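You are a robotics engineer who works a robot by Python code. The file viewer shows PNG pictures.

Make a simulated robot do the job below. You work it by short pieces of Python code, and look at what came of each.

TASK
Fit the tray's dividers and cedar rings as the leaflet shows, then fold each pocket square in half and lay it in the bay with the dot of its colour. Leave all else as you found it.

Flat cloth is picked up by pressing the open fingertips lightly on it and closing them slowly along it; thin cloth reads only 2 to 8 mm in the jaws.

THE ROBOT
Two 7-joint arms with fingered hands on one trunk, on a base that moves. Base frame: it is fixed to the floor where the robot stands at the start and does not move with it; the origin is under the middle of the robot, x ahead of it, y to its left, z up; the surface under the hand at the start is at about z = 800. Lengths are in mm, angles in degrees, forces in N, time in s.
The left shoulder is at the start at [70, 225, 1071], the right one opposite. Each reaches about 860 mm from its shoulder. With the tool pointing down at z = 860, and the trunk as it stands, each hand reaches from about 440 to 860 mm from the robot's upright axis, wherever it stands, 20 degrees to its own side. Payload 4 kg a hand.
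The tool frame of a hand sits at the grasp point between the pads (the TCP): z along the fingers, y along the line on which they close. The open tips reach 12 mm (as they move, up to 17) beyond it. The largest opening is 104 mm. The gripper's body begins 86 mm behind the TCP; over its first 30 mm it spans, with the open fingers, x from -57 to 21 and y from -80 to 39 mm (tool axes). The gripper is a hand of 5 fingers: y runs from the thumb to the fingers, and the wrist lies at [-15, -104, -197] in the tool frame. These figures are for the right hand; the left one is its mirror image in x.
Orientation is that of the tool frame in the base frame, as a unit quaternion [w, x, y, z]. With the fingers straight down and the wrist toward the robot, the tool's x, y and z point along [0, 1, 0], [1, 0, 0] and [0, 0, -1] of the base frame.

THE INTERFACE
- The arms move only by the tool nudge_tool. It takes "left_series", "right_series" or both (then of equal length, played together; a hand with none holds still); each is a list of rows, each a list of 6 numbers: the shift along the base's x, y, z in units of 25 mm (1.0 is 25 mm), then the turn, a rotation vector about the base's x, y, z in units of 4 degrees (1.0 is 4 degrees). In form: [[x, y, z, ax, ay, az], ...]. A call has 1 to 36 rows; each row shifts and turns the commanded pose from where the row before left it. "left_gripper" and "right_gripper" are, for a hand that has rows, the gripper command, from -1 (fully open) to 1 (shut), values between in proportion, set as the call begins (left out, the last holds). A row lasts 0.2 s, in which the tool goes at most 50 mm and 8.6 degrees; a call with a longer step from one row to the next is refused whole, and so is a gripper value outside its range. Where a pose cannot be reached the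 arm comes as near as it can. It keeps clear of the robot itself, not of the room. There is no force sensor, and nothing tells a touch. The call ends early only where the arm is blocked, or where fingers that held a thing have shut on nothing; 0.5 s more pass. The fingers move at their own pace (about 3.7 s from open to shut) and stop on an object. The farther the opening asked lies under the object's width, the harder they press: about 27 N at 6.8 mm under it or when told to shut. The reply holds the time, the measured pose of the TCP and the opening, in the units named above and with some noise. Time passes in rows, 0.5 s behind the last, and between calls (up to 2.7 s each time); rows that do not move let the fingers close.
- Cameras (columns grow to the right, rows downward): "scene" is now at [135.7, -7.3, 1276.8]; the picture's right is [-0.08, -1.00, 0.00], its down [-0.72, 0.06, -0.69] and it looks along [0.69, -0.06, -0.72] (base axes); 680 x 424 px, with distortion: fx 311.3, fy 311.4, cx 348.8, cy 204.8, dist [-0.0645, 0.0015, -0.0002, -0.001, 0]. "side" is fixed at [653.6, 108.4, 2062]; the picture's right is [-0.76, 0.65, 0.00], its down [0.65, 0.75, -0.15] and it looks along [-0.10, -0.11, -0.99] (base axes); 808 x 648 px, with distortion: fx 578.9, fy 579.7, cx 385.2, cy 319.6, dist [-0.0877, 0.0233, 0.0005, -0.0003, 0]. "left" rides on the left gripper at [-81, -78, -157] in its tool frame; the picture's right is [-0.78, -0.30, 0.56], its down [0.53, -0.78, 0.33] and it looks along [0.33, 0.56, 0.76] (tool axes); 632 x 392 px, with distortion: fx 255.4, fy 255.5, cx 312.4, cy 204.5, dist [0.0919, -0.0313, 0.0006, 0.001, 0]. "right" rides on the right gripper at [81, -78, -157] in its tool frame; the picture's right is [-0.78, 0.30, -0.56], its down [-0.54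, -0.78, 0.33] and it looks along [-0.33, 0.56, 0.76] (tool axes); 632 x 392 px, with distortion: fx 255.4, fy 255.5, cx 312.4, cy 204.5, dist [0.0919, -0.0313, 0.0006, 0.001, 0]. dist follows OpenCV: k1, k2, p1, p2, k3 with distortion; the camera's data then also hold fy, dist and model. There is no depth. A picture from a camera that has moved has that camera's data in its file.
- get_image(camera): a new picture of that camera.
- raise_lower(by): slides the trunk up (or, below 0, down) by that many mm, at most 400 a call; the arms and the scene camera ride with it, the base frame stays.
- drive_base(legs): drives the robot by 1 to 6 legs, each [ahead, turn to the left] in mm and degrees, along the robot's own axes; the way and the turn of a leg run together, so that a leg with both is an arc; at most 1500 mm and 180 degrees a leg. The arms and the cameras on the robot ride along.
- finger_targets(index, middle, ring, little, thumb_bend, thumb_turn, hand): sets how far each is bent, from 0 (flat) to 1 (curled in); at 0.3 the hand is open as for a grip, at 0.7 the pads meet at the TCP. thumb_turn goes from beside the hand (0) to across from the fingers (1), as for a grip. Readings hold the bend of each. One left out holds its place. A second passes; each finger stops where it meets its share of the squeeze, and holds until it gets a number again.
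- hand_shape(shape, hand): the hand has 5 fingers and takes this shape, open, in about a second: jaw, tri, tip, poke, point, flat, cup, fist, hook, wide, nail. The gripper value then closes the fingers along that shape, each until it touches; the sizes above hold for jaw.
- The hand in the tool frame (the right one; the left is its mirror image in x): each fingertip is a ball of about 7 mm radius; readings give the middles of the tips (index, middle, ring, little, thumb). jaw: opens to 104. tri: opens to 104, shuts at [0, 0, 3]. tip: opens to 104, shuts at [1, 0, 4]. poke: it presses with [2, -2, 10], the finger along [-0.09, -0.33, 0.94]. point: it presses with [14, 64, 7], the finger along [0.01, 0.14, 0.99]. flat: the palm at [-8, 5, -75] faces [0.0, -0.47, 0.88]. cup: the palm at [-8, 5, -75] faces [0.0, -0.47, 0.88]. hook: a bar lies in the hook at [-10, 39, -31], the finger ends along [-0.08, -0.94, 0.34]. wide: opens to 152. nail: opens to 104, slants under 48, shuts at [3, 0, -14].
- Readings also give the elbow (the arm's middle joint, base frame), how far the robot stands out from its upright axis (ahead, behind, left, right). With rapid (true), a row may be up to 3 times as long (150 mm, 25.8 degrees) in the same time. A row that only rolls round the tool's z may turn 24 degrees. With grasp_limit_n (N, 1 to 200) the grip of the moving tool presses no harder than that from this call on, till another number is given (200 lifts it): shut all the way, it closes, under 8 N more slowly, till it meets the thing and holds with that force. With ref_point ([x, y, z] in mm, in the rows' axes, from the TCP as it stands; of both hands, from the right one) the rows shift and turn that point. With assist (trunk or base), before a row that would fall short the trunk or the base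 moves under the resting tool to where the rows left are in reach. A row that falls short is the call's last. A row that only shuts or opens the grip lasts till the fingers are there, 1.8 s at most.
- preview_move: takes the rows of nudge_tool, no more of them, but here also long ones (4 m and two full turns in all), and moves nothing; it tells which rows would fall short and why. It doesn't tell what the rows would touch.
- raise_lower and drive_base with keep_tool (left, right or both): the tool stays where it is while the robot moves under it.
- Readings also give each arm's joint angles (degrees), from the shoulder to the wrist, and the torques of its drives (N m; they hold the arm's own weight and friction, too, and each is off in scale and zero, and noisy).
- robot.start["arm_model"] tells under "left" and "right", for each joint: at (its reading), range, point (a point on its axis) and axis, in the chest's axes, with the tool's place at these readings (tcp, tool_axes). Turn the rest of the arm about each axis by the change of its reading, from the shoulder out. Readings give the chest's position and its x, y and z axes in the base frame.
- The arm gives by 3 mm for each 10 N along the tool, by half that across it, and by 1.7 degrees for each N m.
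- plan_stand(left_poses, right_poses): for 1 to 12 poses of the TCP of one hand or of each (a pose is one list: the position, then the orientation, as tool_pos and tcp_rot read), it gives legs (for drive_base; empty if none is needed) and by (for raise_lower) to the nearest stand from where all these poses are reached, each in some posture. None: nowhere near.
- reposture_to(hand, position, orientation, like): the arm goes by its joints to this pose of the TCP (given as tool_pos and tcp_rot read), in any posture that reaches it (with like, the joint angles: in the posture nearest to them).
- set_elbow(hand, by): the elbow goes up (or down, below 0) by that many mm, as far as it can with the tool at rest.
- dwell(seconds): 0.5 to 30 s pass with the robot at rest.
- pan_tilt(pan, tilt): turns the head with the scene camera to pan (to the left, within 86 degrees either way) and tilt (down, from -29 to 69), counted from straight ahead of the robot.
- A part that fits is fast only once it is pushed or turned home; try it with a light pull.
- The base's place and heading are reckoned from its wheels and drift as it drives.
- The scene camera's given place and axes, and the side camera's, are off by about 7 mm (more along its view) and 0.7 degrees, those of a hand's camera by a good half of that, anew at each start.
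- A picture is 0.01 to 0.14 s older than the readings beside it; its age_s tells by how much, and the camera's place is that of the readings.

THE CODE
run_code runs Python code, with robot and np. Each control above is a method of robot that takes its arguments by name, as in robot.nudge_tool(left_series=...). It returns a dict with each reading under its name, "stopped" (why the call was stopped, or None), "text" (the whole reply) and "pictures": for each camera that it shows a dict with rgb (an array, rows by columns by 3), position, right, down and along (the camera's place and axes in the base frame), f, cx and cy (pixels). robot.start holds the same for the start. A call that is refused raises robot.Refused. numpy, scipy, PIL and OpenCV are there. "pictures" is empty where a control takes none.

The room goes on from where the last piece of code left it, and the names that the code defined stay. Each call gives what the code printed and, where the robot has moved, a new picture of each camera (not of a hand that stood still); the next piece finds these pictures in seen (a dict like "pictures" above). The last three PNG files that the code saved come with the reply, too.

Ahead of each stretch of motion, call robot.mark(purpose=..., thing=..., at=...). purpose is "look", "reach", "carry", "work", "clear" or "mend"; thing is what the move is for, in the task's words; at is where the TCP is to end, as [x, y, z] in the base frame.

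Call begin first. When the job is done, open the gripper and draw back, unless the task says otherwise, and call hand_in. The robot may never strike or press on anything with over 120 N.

Request:
begin()

```text
The code runs in /workdir/runs/start0.
clock: 0.0
left_tool_pos: [560.4, 161.2, 947.4]
left_tcp_rot: [0.0, 0.707, 0.707, 0.0]
left_opening: 103.7
left_shape: jaw
left_bend: [0.3, 0.3, 0.3, 0.3, 0.3, 0.97]
left_fingertips: [[-5.2, 58.0, 3.1], [11.6, 58.7, 2.8], [28.4, 60.9, 0.2], [43.2, 57.3, -18.5], [0.3, -58.4, 2.6]]
left_joint angles: [73.9, 39.8, -55.7, 111.0, 52.4, -98.1, 56.1]
left_joint torques: [14.67, -0.89, 6.44, 1.17, -0.82, 0.43, -0.08]
left_elbow: [327.0, 424.0, 1008.0]
right_tool_pos: [571.7, -214.7, 1034.8]
right_tcp_rot: [-0.001, 0.708, 0.706, 0.0]
right_opening: 103.7
right_shape: jaw
right_bend: [0.3, 0.3, 0.3, 0.3, 0.3, 0.97]
right_fingertips: [[6.3, 57.8, 3.2], [-11.7, 59.1, 3.7], [-27.4, 59.0, 0.4], [-42.7, 57.2, -18.8], [-0.4, -59.2, 1.5]]
right_joint angles: [88.1, 45.4, -57.6, 103.2, -115.0, 98.1, -131.5]
right_joint torques: [12.08, -0.48, 8.41, 0.46, -0.57, -0.66, 0.09]
right_elbow: [314.0, -448.0, 1073.0]
trunk travel left (down, up): [-566.0, 374.0]
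robot x, y, heading: [0.4, -1.0, -0.2]
stands out: [650.0, 270.0, 500.0, 530.0]
chest position: [0.2, -0.1, 1070.7]
chest axes: [[1.0, 0.0, -0.0002], [0.0, 1.0, 0.0], [0.0002, 0.0, 1.0]]
head pan, tilt: [-4.8, 46.5]
at 0 s; pictures: scene, right, left, side
```

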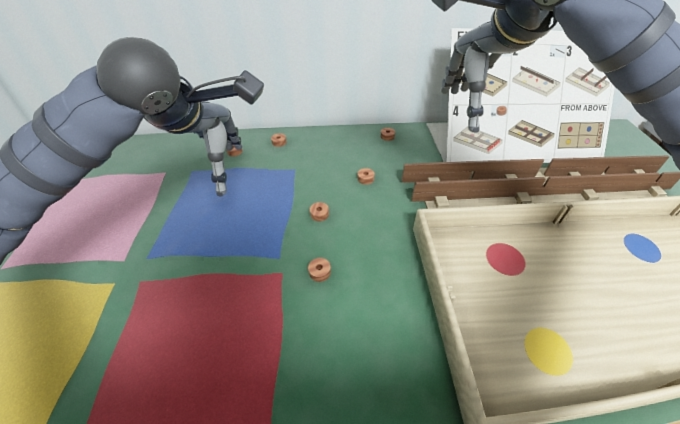

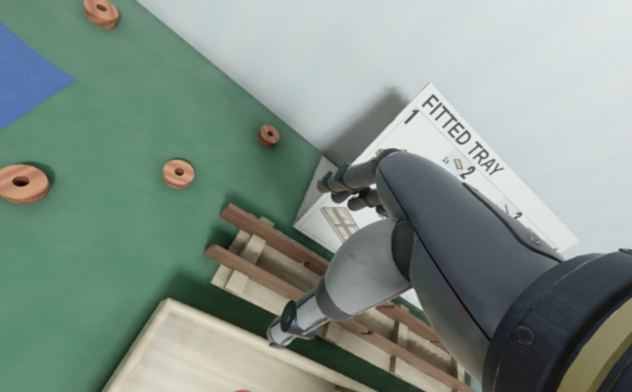

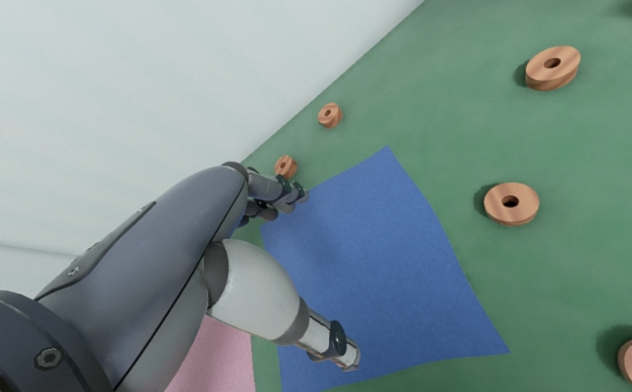

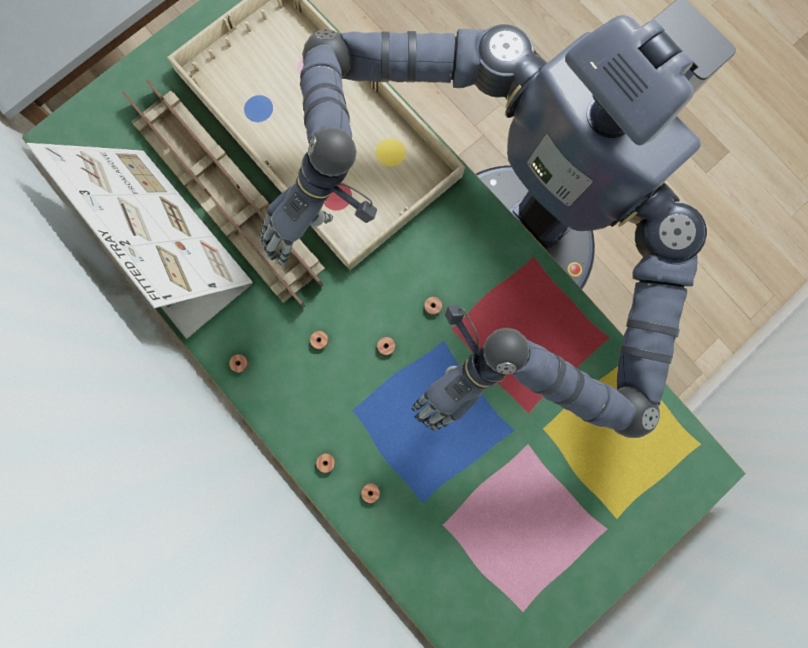

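```python
import numpy as np, cv2
from PIL import Image
print(robot.start.keys())
P=robot.start['pictures']
for k,v in P.items():
    print(k,{a:(b if a!='rgb' else b.shape) for a,b in v.items()})
def crop(img,box,s,name):
    x0,y0,x1,y1=box
    c=img[y0:y1,x0:x1]
    c=cv2.resize(c,None,fx=s,fy=s,interpolation=cv2.INTER_CUBIC)
    Image.fromarray(c).save(name)
crop(P['scene']['rgb'],(400,0,680,230),4,'a.png')
crop(P['side']['rgb'],(0,60,340,360),3.5,'b.png')
crop(P['side']['rgb'],(140,0,480,290),3.5,'c.png')
print(robot.start['arm_model'])
```

```text
dict_keys(['stopped', 'text', 'clock', 'left_tool_pos', 'left_tcp_rot', 'left_opening', 'left_shape', 'left_bend', 'left_fingertips', 'left_joint angles', 'left_joint torques', 'left_elbow', 'right_tool_pos', 'right_tcp_rot', 'right_opening', 'right_shape', 'right_bend', 'right_fingertips', 'right_joint angles', 'right_joint torques', 'right_elbow', 'trunk travel left (down, up)', 'robot x, y, heading', 'stands out', 'chest position', 'chest axes', 'head pan, tilt', 'pictures', 'arm_model'])
scene {'position': array([ 135.7,   -7.3, 1276.8]), 'right': array([-0.0841, -0.9965,  0.    ]), 'down': array([-0.7224,  0.0609, -0.6888]), 'along': array([ 0.6864, -0.0579, -0.7249]), 'f': 311.3, 'cx': 348.8, 'cy': 204.8, 'fy': 311.4, 'dist': array([-0.0645,  0.0015, -0.0002, -0.001 ,  0.    ]), 'model': 'radial', 'age_s': 0.029, 'rgb': (424, 680, 3)}
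right {'position': array([ 494.7, -133.3, 1192.4]), 'right': array([ 0.296 , -0.7771,  0.5554]), 'down': array([-0.778 , -0.5335, -0.3319]), 'along': array([ 0.5542, -0.3338, -0.7625]), 'f': 255.4, 'cx': 312.4, 'cy': 204.5, 'fy': 255.5, 'dist': array([ 0.0919, -0.0313,  0.0006,  0.001 ,  0.    ]), 'model': 'radial', 'age_s': 0.04, 'rgb': (392, 632, 3)}
left {'position': array([ 482.9,   79.7, 1105.4]), 'right': array([-0.2954, -0.7766, -0.5565]), 'down': array([-0.7773,  0.534 , -0.3327]), 'along': array([ 0.5555,  0.3343, -0.7613]), 'f': 255.4, 'cx': 312.4, 'cy': 204.5, 'fy': 255.5, 'dist': array([ 0.0919, -0.0313,  0.0006,  0.001 ,  0.    ]), 'model': 'radial', 'age_s': 0.021, 'rgb': (392, 632, 3)}
side {'position': array([ 653.6,  108.4, 2062. ]), 'right': array([-0.7559,  0.6547,  0.    ]), 'down': array([ 0.6478,  0.7478, -0.1455]), 'along': array([-0.0952, -0.11  , -0.9894]), 'f': 578.9, 'cx': 385.2, 'cy': 319.6, 'fy': 579.7, 'dist': array([-0.0877,  0.0233,  0.0005, -0.0003,  0.    ]), 'model': 'radial', 'age_s': 0.064, 'rgb': (648, 808, 3)}
{'left': {'at': [73.87, 39.83, -55.71, 110.98, 52.42, -98.08, 56.12], 'range': [[-66.0, 170.0], [-23.0, 147.0], [-147.0, 147.0], [2.0, 144.0], [-164.0, 164.0], [-115.0, 115.0], [-172.0, 172.0]], 'point': [[69.8, 155.0, 0.1], [69.8, 225.0, 0.1], [142.8, 288.4, -21.0], [326.6, 423.7, -62.4], [380.5, 349.6, -19.5], [455.6, 176.4, 74.2], [488.7, 176.3, 30.3]], 'axis': [[0.0, -1.0, 0.0], [0.2777, 0.0, 0.9607], [-0.7378, -0.6405, 0.2133], [0.1172, -0.4326, -0.8939], [-0.3566, 0.8218, -0.4445], [-0.6631, -0.5578, -0.4992], [-0.6015, 0.0001, 0.7989]], 'slides': [False, False, False, False, False, False, False], 'tcp': [560.0, 161.3, -123.1], 'tool_axes': [[-0.0002, 1.0, -0.0003], [1.0, 0.0002, -0.0004], [-0.0004, -0.0003, -1.0]]}, 'right':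 {'at': [88.1, 45.37, -57.64, 103.21, -115.04, 98.07, -131.5], 'range': [[-66.0, 170.0], [-23.0, 147.0], [-147.0, 147.0], [2.0, 144.0], [-164.0, 164.0], [-115.0, 115.0], [-172.0, 172.0]], 'point': [[69.8, -155.0, 0.1], [69.8, -225.0, 0.1], [139.3, -295.4, -2.2], [313.9, -448.0, 2.7], [374.2, -385.7, 54.9], [467.3, -229.6, 161.8], [500.3, -229.6, 117.8]], 'axis': [[0.0, -1.0, 0.0], [-0.033, 0.0, -0.9995], [0.7022, -0.7116, -0.0232], [-0.3529, -0.3761, 0.8568], [0.4415, 0.7404, 0.5068], [-0.598, 0.664, -0.4489], [0.6003, -0.0001, -0.7998]], 'slides': [False, False, False, False, False, False, False], 'tcp': [571.3, -214.5, -35.7], 'tool_axes': [[0.0015, 1.0, 0.001], [1.0, -0.0015, -0.0019], [-0.0019, 0.0011, -1.0]]}}
at 0 s; pictures: a.png, b.png, c.png
```

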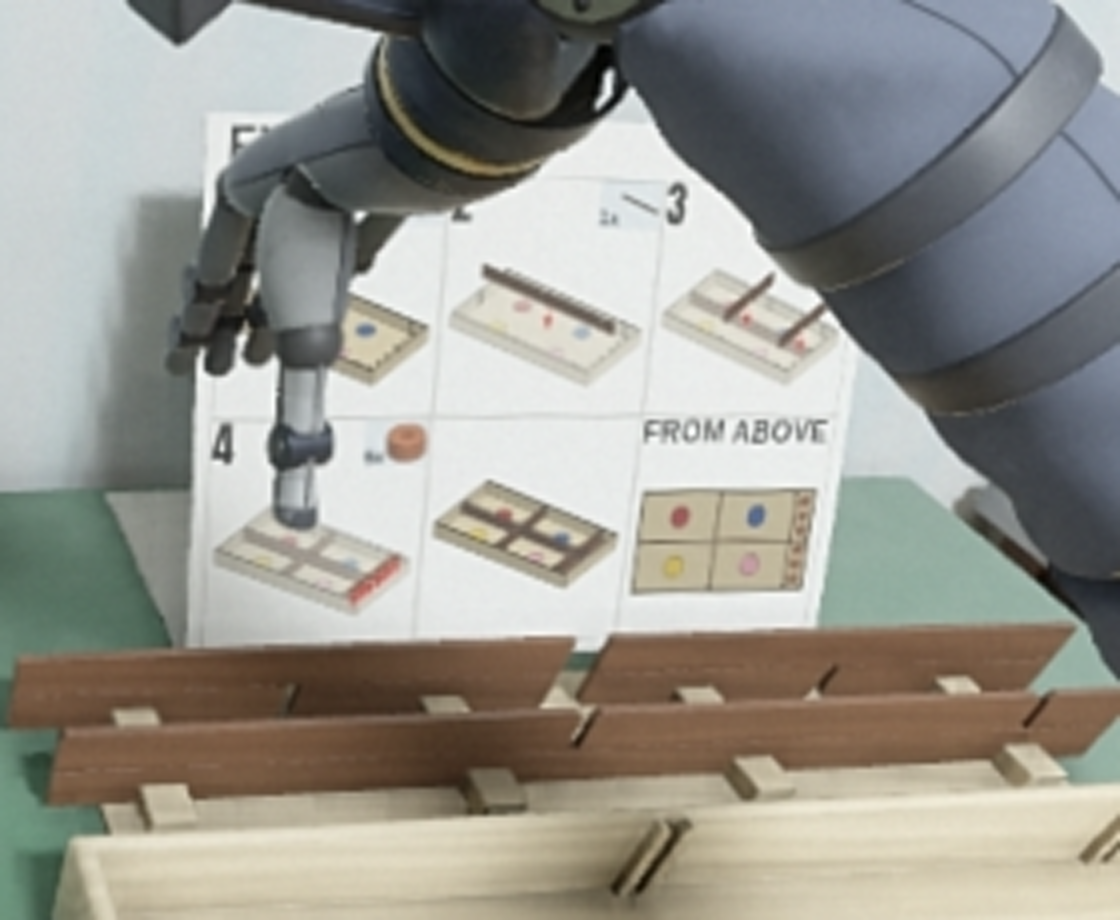

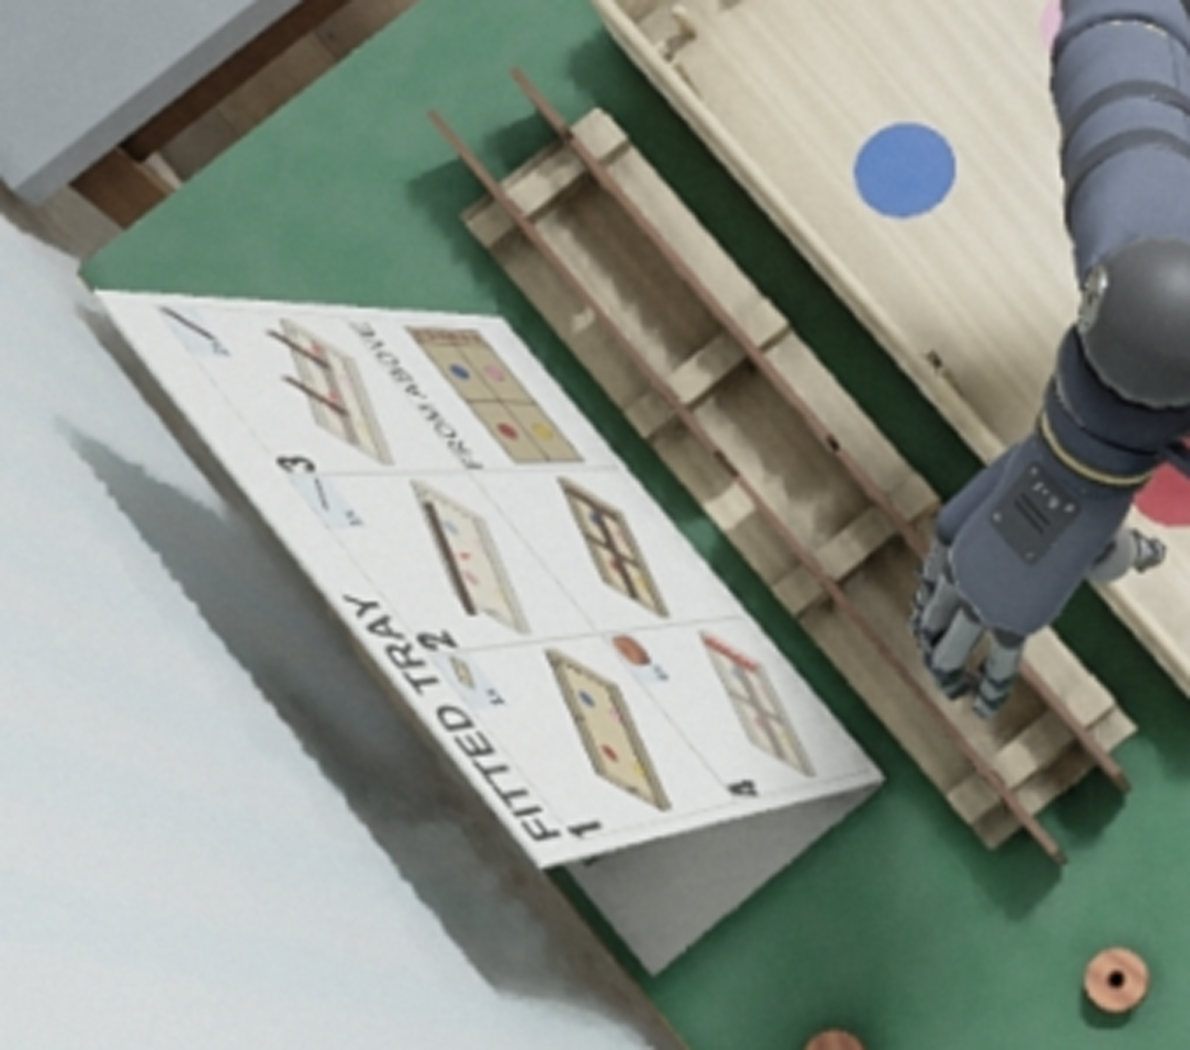

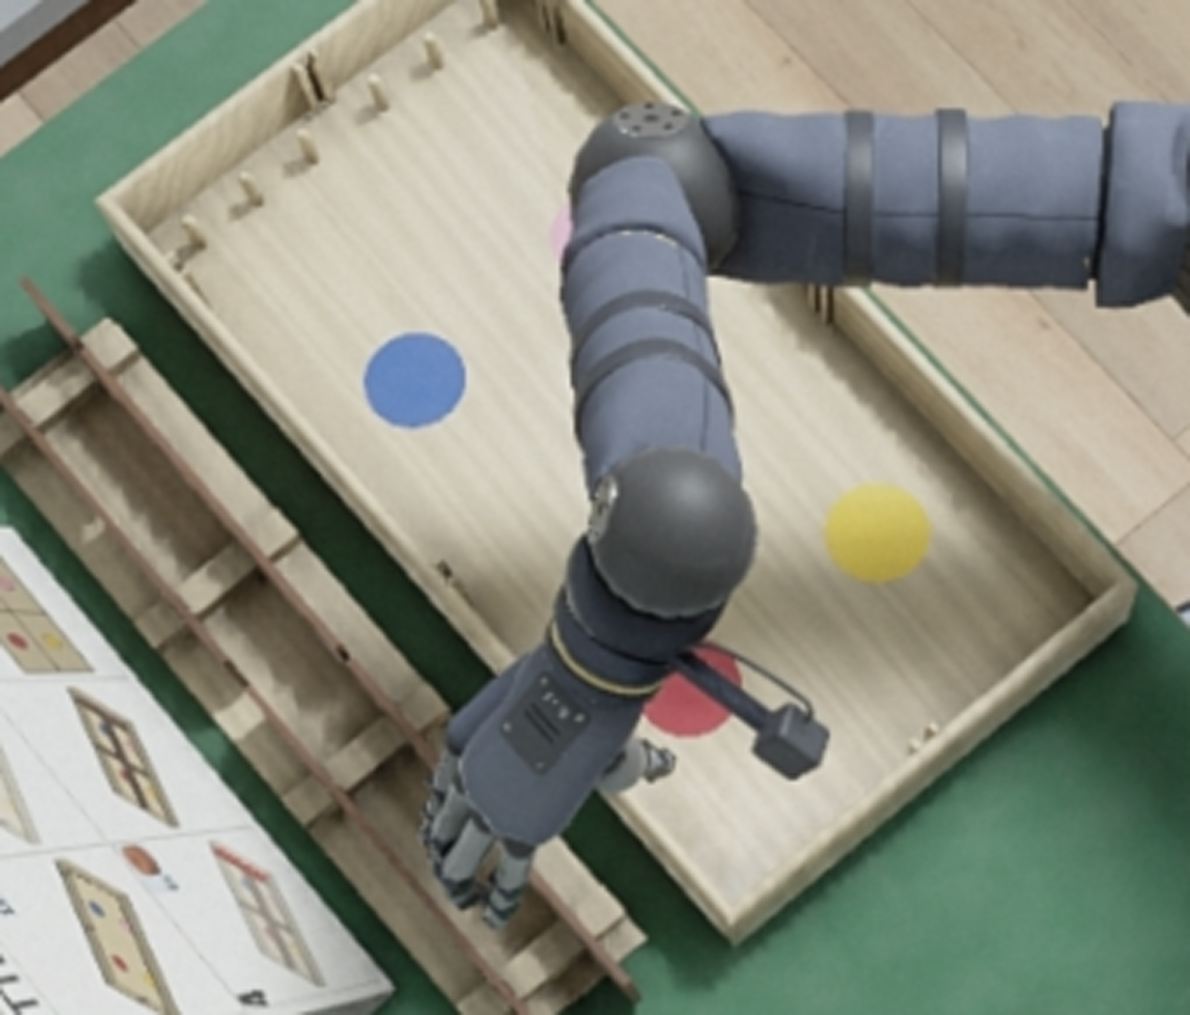

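```python
from scipy.spatial.transform import Rotation as Rot
def camK(c): return np.array([[c['f'],0,c['cx']],[0,c['fy'],c['cy']],[0,0,1.]])
def camR(c): return np.array([c['right'],c['down'],c['along']],float)
def proj(c,X):
    X=np.atleast_2d(np.array(X,float))
    Y=(X-c['position'])@camR(c).T
    x=Y[:,0]/Y[:,2]; y=Y[:,1]/Y[:,2]
    k1,k2,p1,p2,k3=c['dist']; r2=x*x+y*y
    d=1+k1*r2+k2*r2**2+k3*r2**3
    xd=x*d+2*p1*x*y+p2*(r2+2*x*x); yd=y*d+p1*(r2+2*y*y)+2*p2*x*y
    return np.stack([c['f']*xd+c['cx'],c['fy']*yd+c['cy']],1)
def ray(c,uv):
    p=cv2.undistortPointsIter(np.array([[uv]],float),camK(c),np.array(c['dist'],float),None,None,(3,50,1e-9))[0,0]
    d=camR(c).T@np.array([p[0],p[1],1.]); return d/np.linalg.norm(d)
def bp(c,uv,z):
    d=ray(c,uv); t=(z-c['position'][2])/d[2]; return c['position']+t*d
def tri(obs):
    A=np.zeros((3,3));b=np.zeros(3)
    for c,uv in obs:
        d=ray(c,uv);M=np.eye(3)-np.outer(d,d);A+=M;b+=M@c['position']
    X=np.linalg.solve(A,b)
    return X,[float(np.linalg.norm(np.cross(X-c['position'],ray(c,uv)))) for c,uv in obs]
def grab(cam,n=1):
    ims=[];c=None
    for i in range(n):
        r=robot.get_image(camera=cam); c=dict(r['pictures'][cam]); ims.append(c['rgb'].astype(np.float32))
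    c['rgb']=np.clip(np.mean(ims,0)+.5,0,255).astype(np.uint8); return c
def ortho(c,z,xr,yr,s,name=None,grid=50):
    # up = +x, left = +y
    xs=np.arange(xr[1],xr[0],-1/s); ys=np.arange(yr[1],yr[0],-1/s)
    X,Y=np.meshgrid(xs,ys,indexing='ij')
    uv=proj(c,np.stack([X.ravel(),Y.ravel(),np.full(X.size,z)],1)).astype(np.float32)
    im=cv2.remap(c['rgb'],uv[:,0].reshape(X.shape),uv[:,1].reshape(X.shape),cv2.INTER_CUBIC)
    im=np.ascontiguousarray(im)
    if grid:
        ov=im.copy()
        for x in np.arange(np.ceil(xr[0]/grid)*grid,xr[1],grid):
            r=int(round((xr[1]-x)*s)); cv2.line(ov,(0,r),(im.shape[1],r),(255,255,0),1); cv2.putText(im,str(int(x)),(2,r-2),0,0.45,(255,0,255),1);cv2.putText(ov,str(int(x)),(2,r-2),0,0.45,(255,0,255),1)
        for y in np.arange(np.ceil(yr[0]/grid)*grid,yr[1],grid):
            r=int(round((yr[1]-y)*s)); cv2.line(ov,(r,0),(r,im.shape[0]),(255,255,0),1); cv2.putText(im,str(int(y)),(r+2,12),0,0.45,(255,0,255),1);cv2.putText(ov,str(int(y)),(r+2,12),0,0.45,(255,0,255),1)
        im=cv2.addWeighted(im,.7,ov,.3,0)
    if name: Image.fromarray(im).save(name)
    return im
S0=grab('side',6); C0=grab('scene',6)
print(robot.get_image(camera='side')['text'])
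ortho(S0,800,(150,950),(-800,700),1.1,'a.png')
ortho(C0,800,(150,950),(-800,700),1.1,'b.png')
```

```text
taken
at 0 s; pictures: a.png, b.png
```

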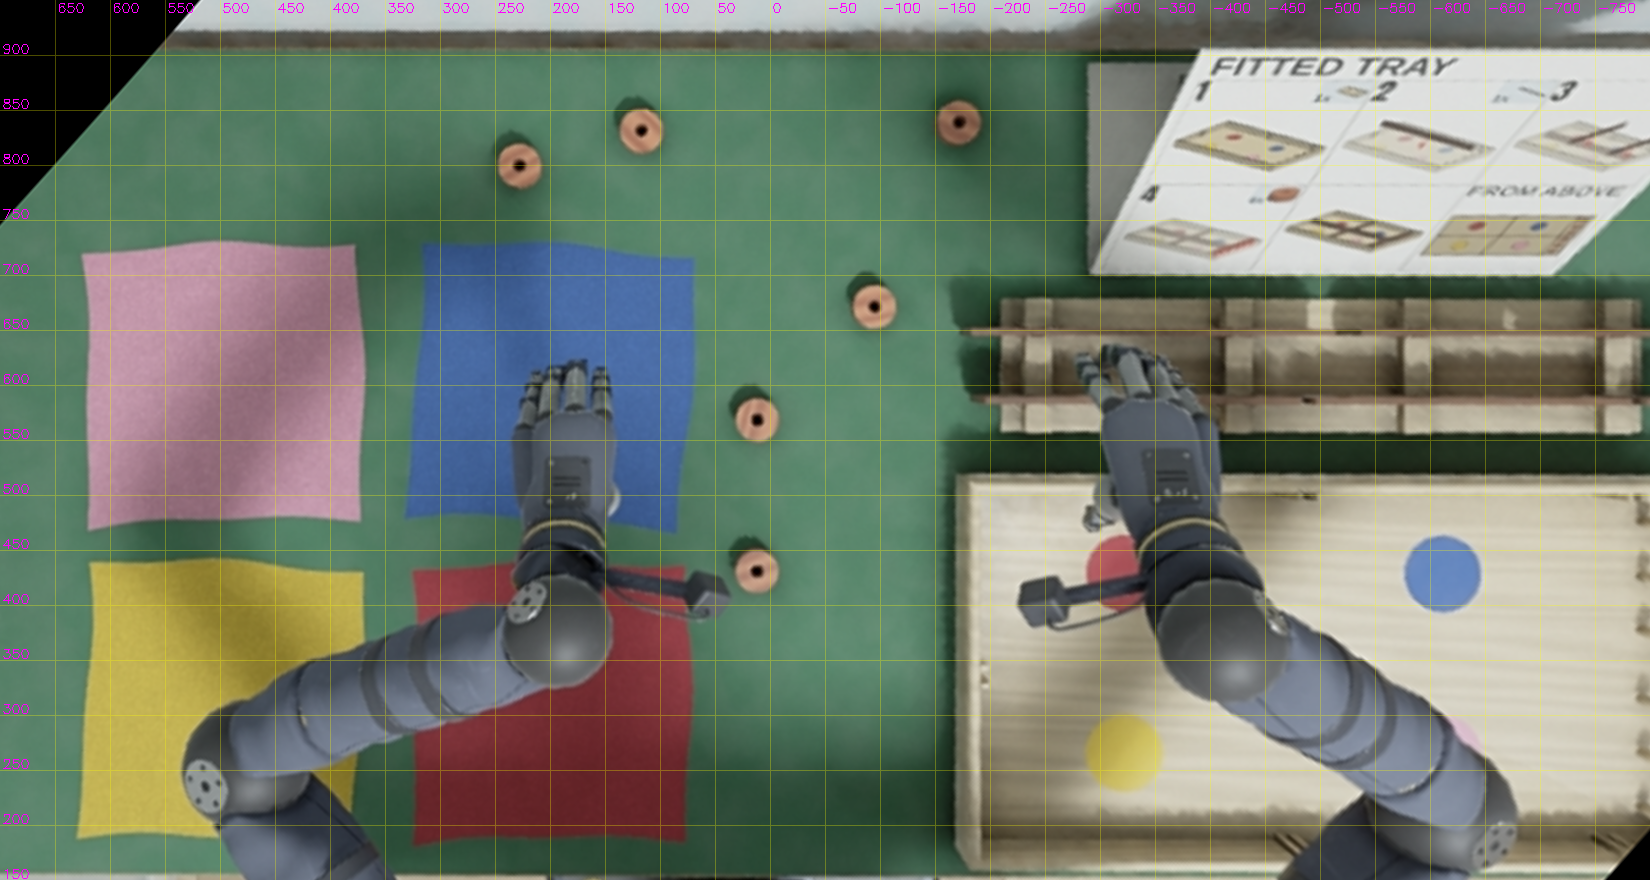

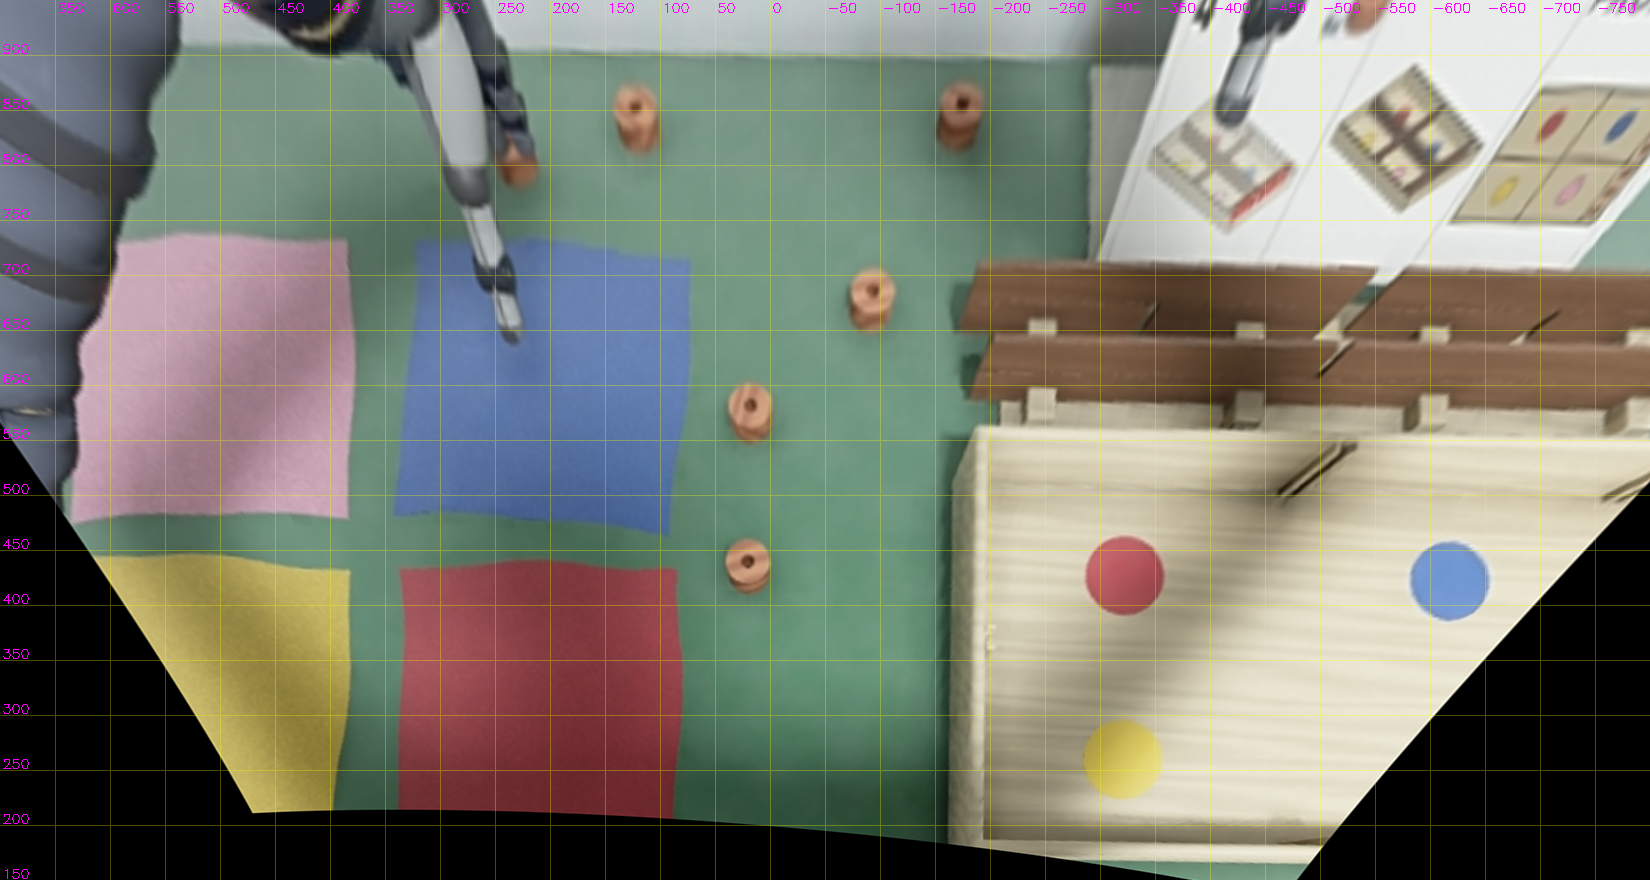

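```python
S0=grab('side',16); C0=grab('scene',16); R0=grab('right',10); L0=grab('left',10)
def zoom(c,box,s,name,step=10,gamma=1.0):
    x0,y0,x1,y1=box
    img=c['rgb'] if isinstance(c,dict) else c
    M=np.array([[s,0,-x0*s],[0,s,-y0*s]],float)   # pixel centre (x0,y0) -> (0,0)
    im=cv2.warpAffine(img,M,(int((x1-x0)*s),int((y1-y0)*s)),flags=cv2.INTER_LANCZOS4)
    if gamma!=1: im=(255*(im/255.)**gamma).astype(np.uint8)
    im=np.ascontiguousarray(im)
    if step:
        for x in range(int(np.ceil(x0/step)*step),int(x1),step):
            p=int(round((x-x0)*s)); cv2.line(im,(p,0),(p,8),(255,0,255),1); cv2.putText(im,str(x),(p+2,20),0,0.4,(255,0,255),1)
        for y in range(int(np.ceil(y0/step)*step),int(y1),step):
            p=int(round((y-y0)*s)); cv2.line(im,(0,p),(8,p),(255,0,255),1); cv2.putText(im,str(y),(10,p+4),0,0.4,(255,0,255),1)
        for x in range(int(np.ceil(x0/step)*step),int(x1),step):
            for y in range(int(np.ceil(y0/step)*step),int(y1),step):
                cv2.circle(im,(int(round((x-x0)*s)),int(round((y-y0)*s))),1,(0,255,255),-1)
    if name: Image.fromarray(im).save(name)
    return im
zoom(S0,(160,0,320,110),8,'a.png')
zoom(C0,(520,140,680,250),8,'b.png')
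# leaflet rectified from the side camera
src=np.float32([[154.5,307.5],[27,143],[143,150.5],[252,283]])
H=cv2.getPerspectiveTransform(src,np.float32([[0,0],[1260,0],[1260,900],[0,900]]))
Image.fromarray(cv2.warpPerspective(S0['rgb'],H,(1260,900),flags=cv2.INTER_LANCZOS4)).save('c.png')
```

```text
at 0 s; pictures: a.png, b.png, c.png
```

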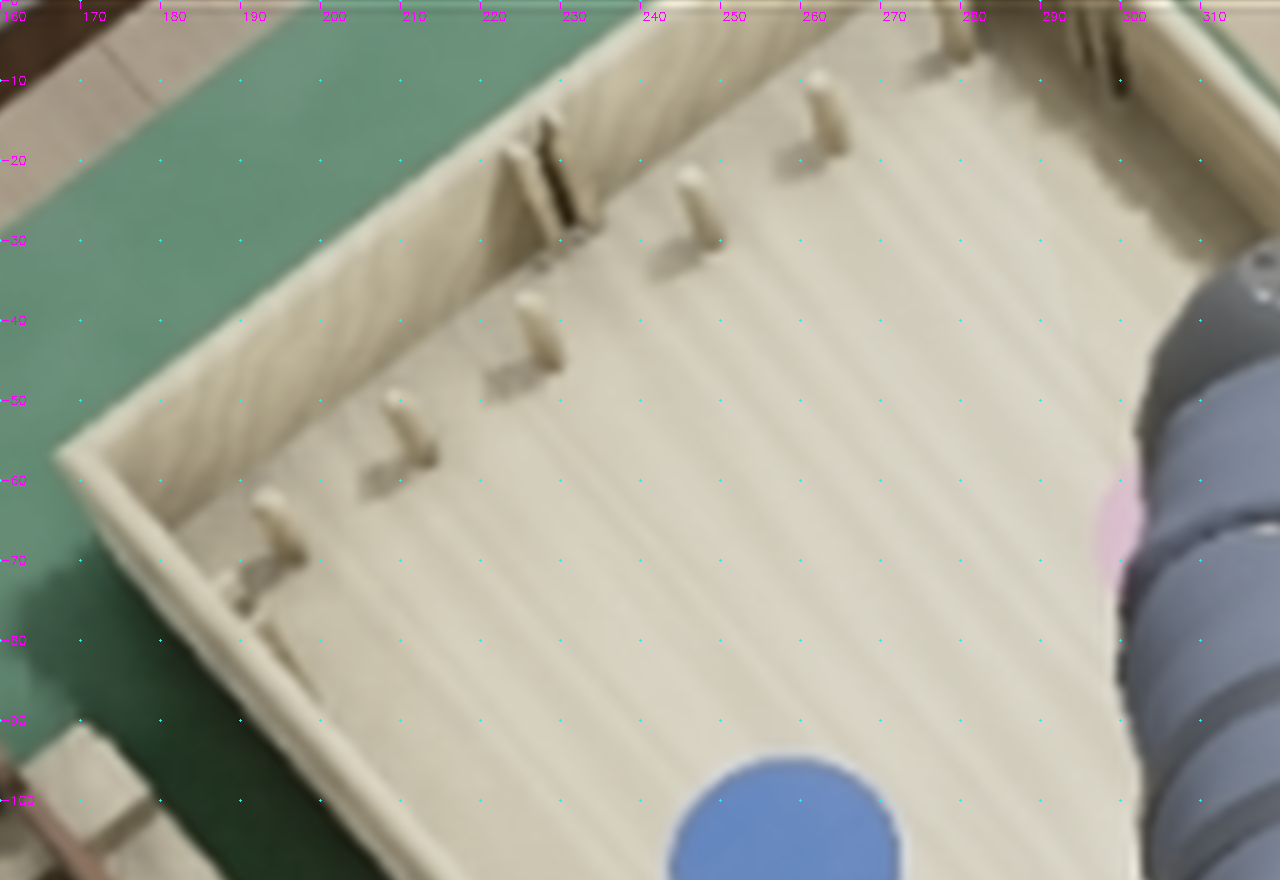

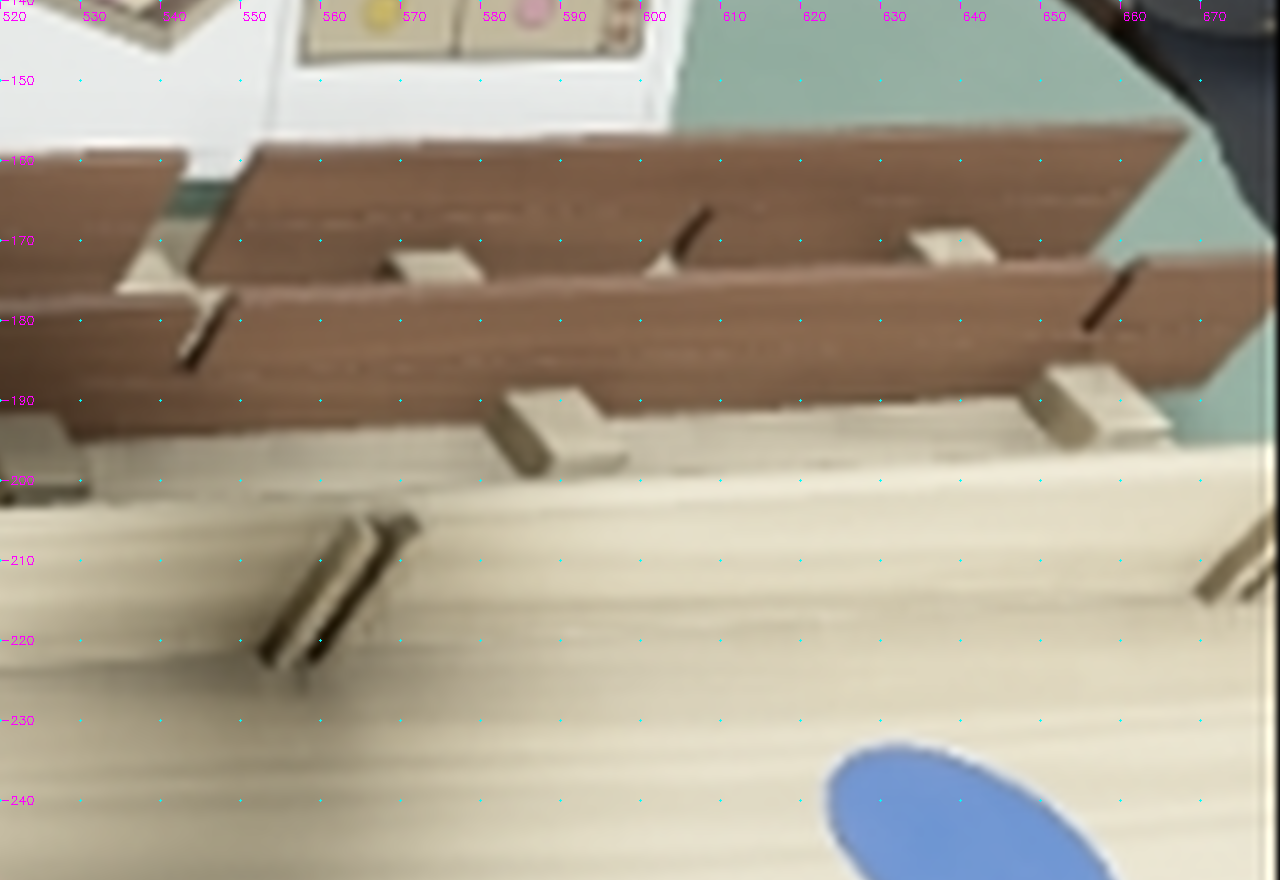

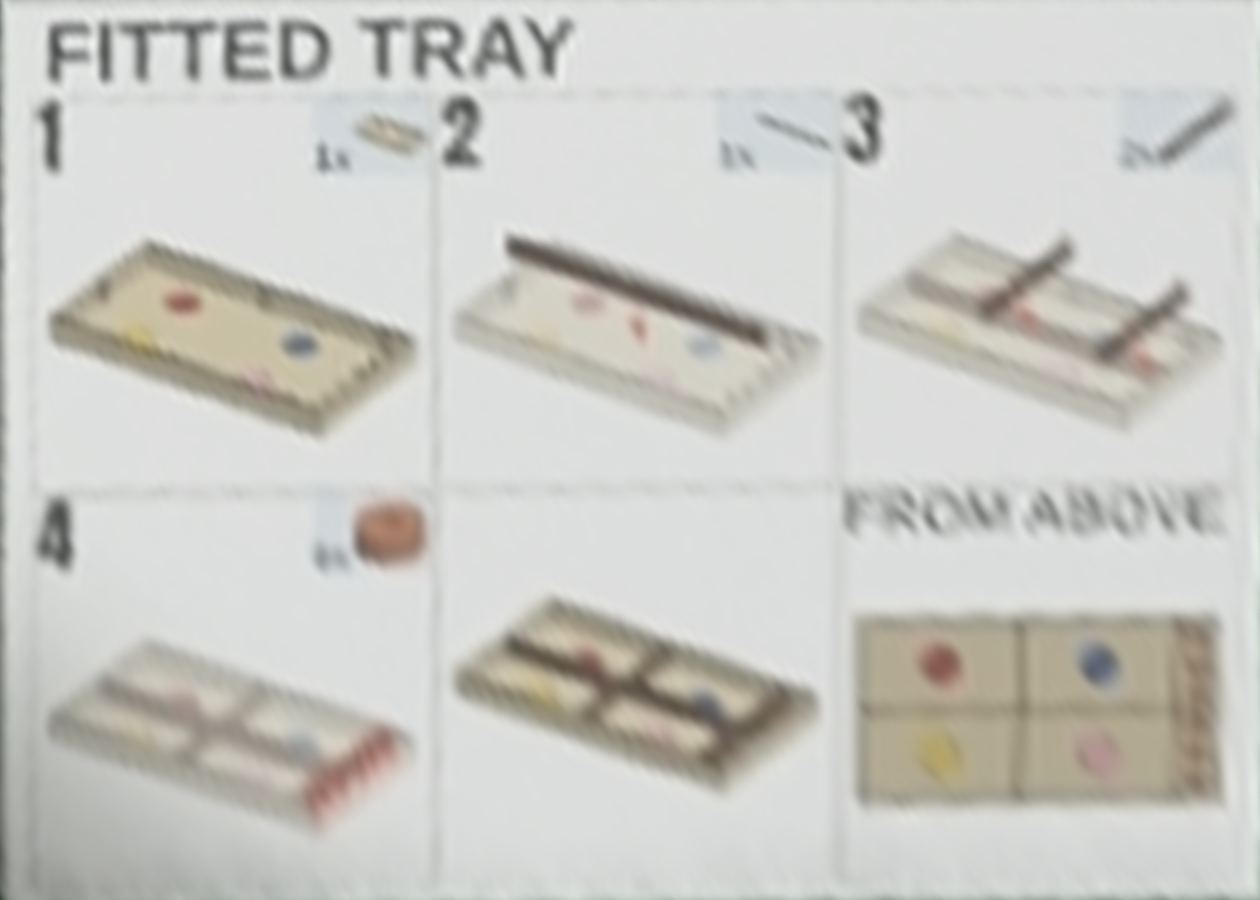

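```python
zoom(C0,(390,150,560,260),8,'a.png')
zoom(S0,(260,200,420,320),8,'b.png')
zoom(R0,(140,170,400,392),5,'c.png')
```

```text
at 0 s; pictures: a.png, b.png, c.png
```

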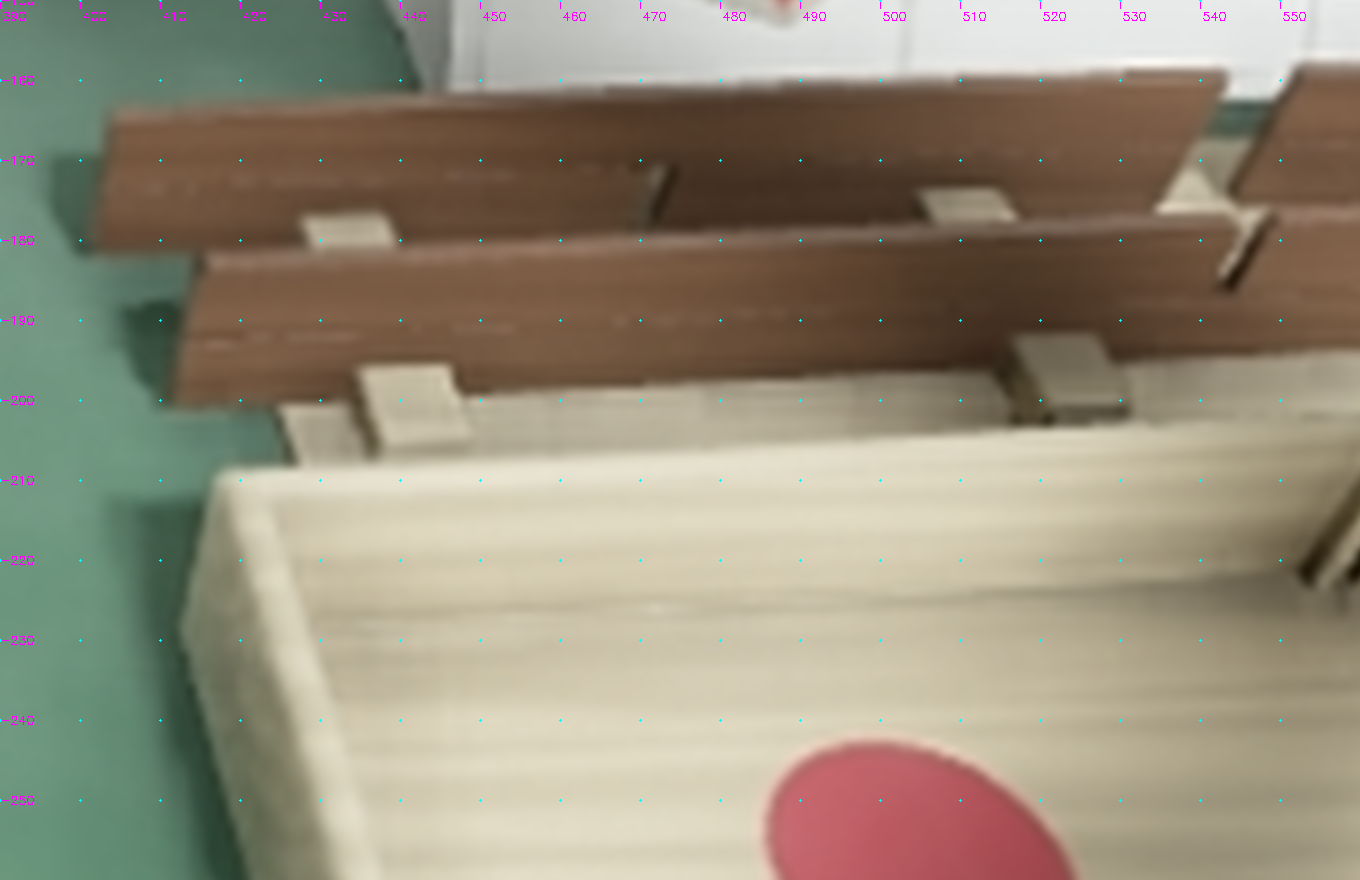

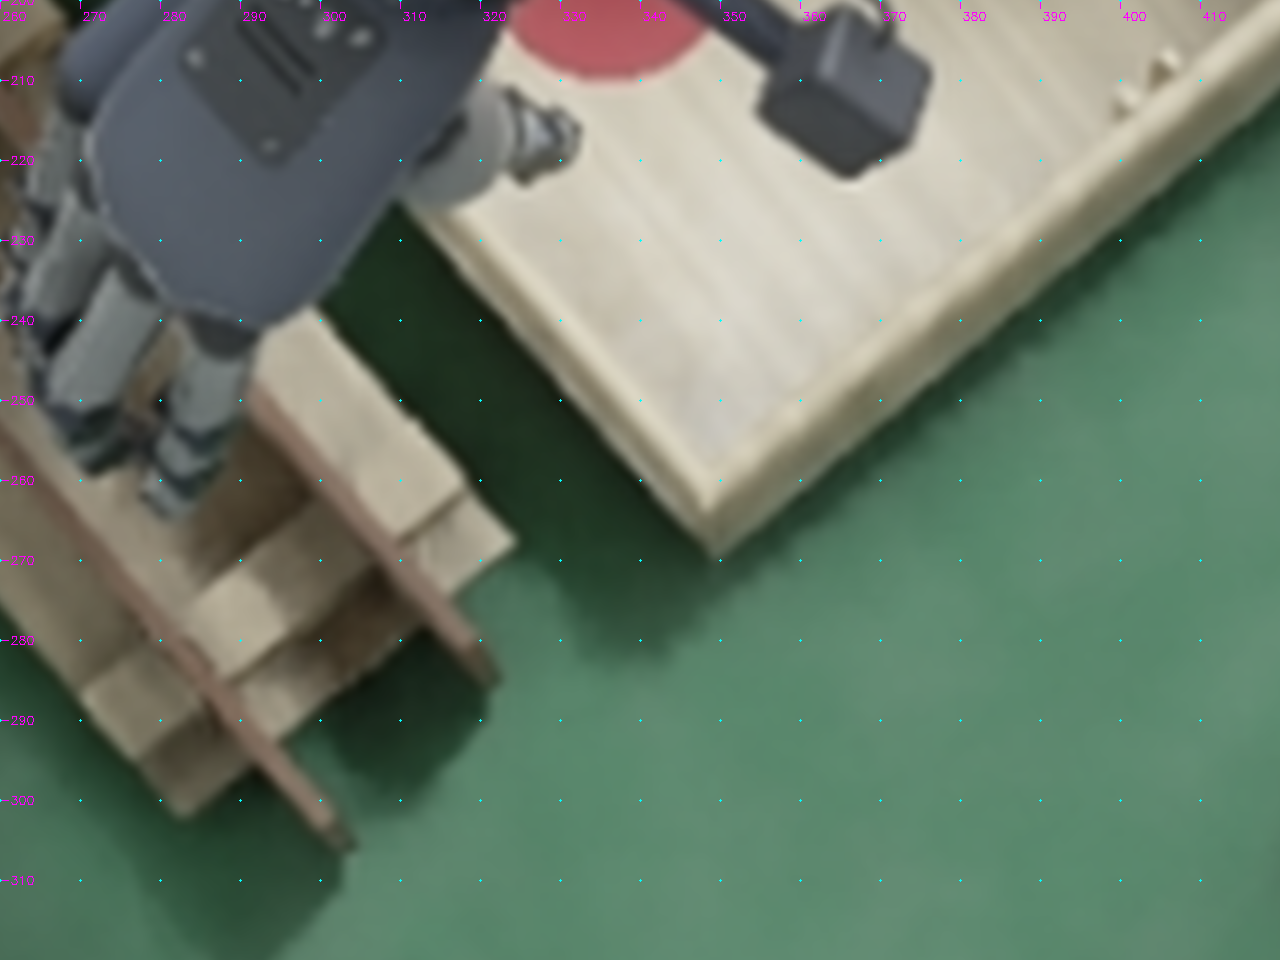

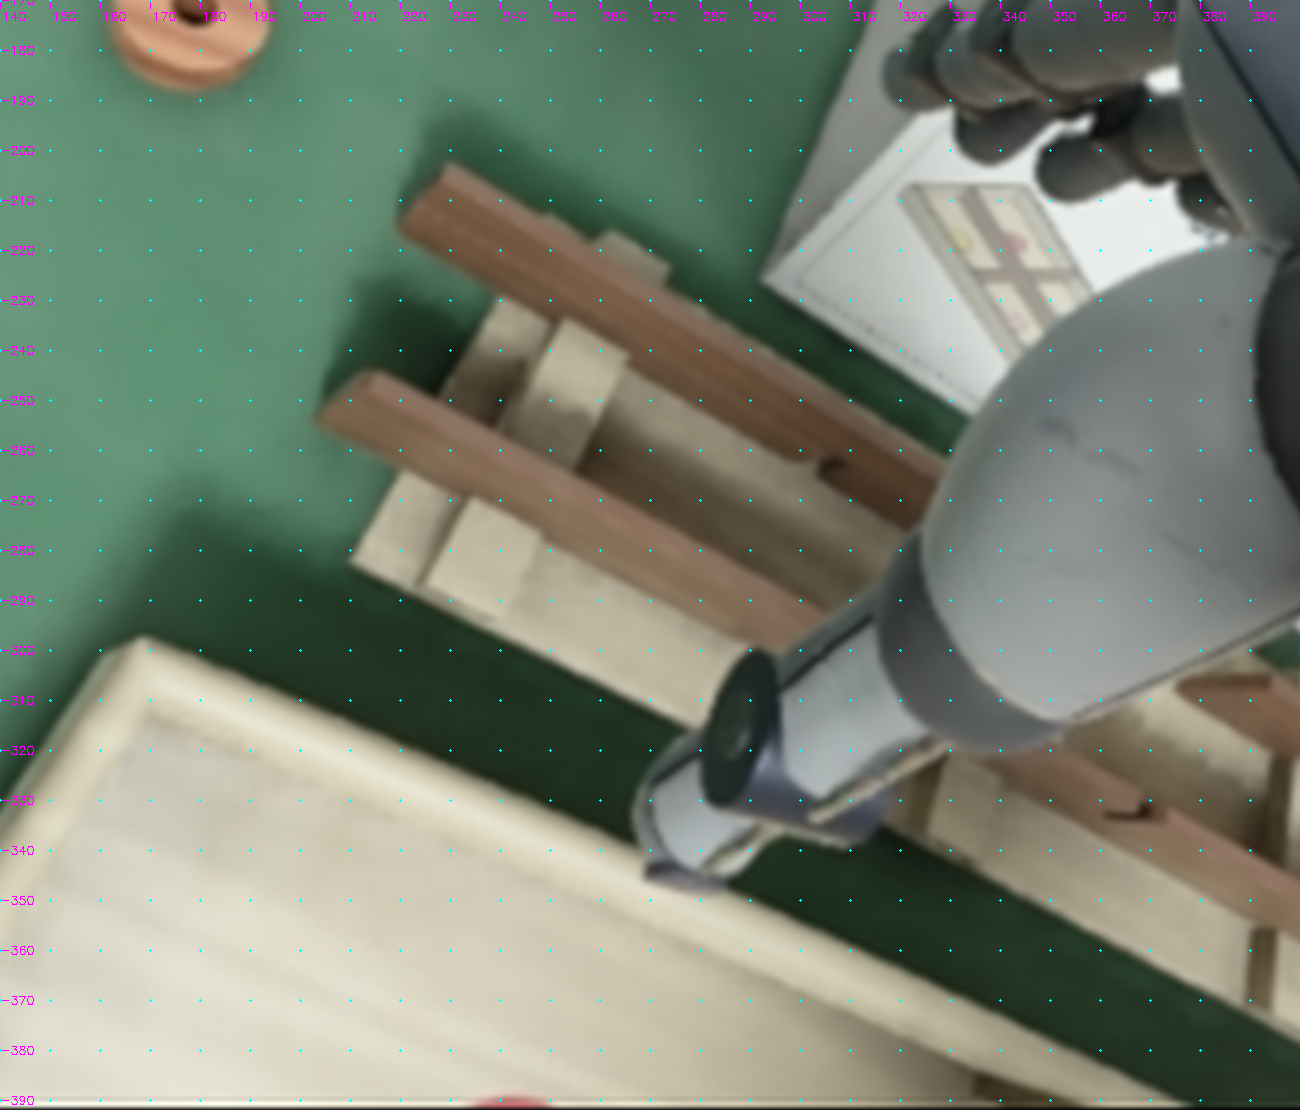

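```python
zoom(C0,(420,270,680,424),5,'a.png')
zoom(S0,(110,40,230,140),9,'b.png')
zoom(S0,(360,70,480,230),7,'c.png')
```

```text
at 0 s; pictures: a.png, b.png, c.png
```

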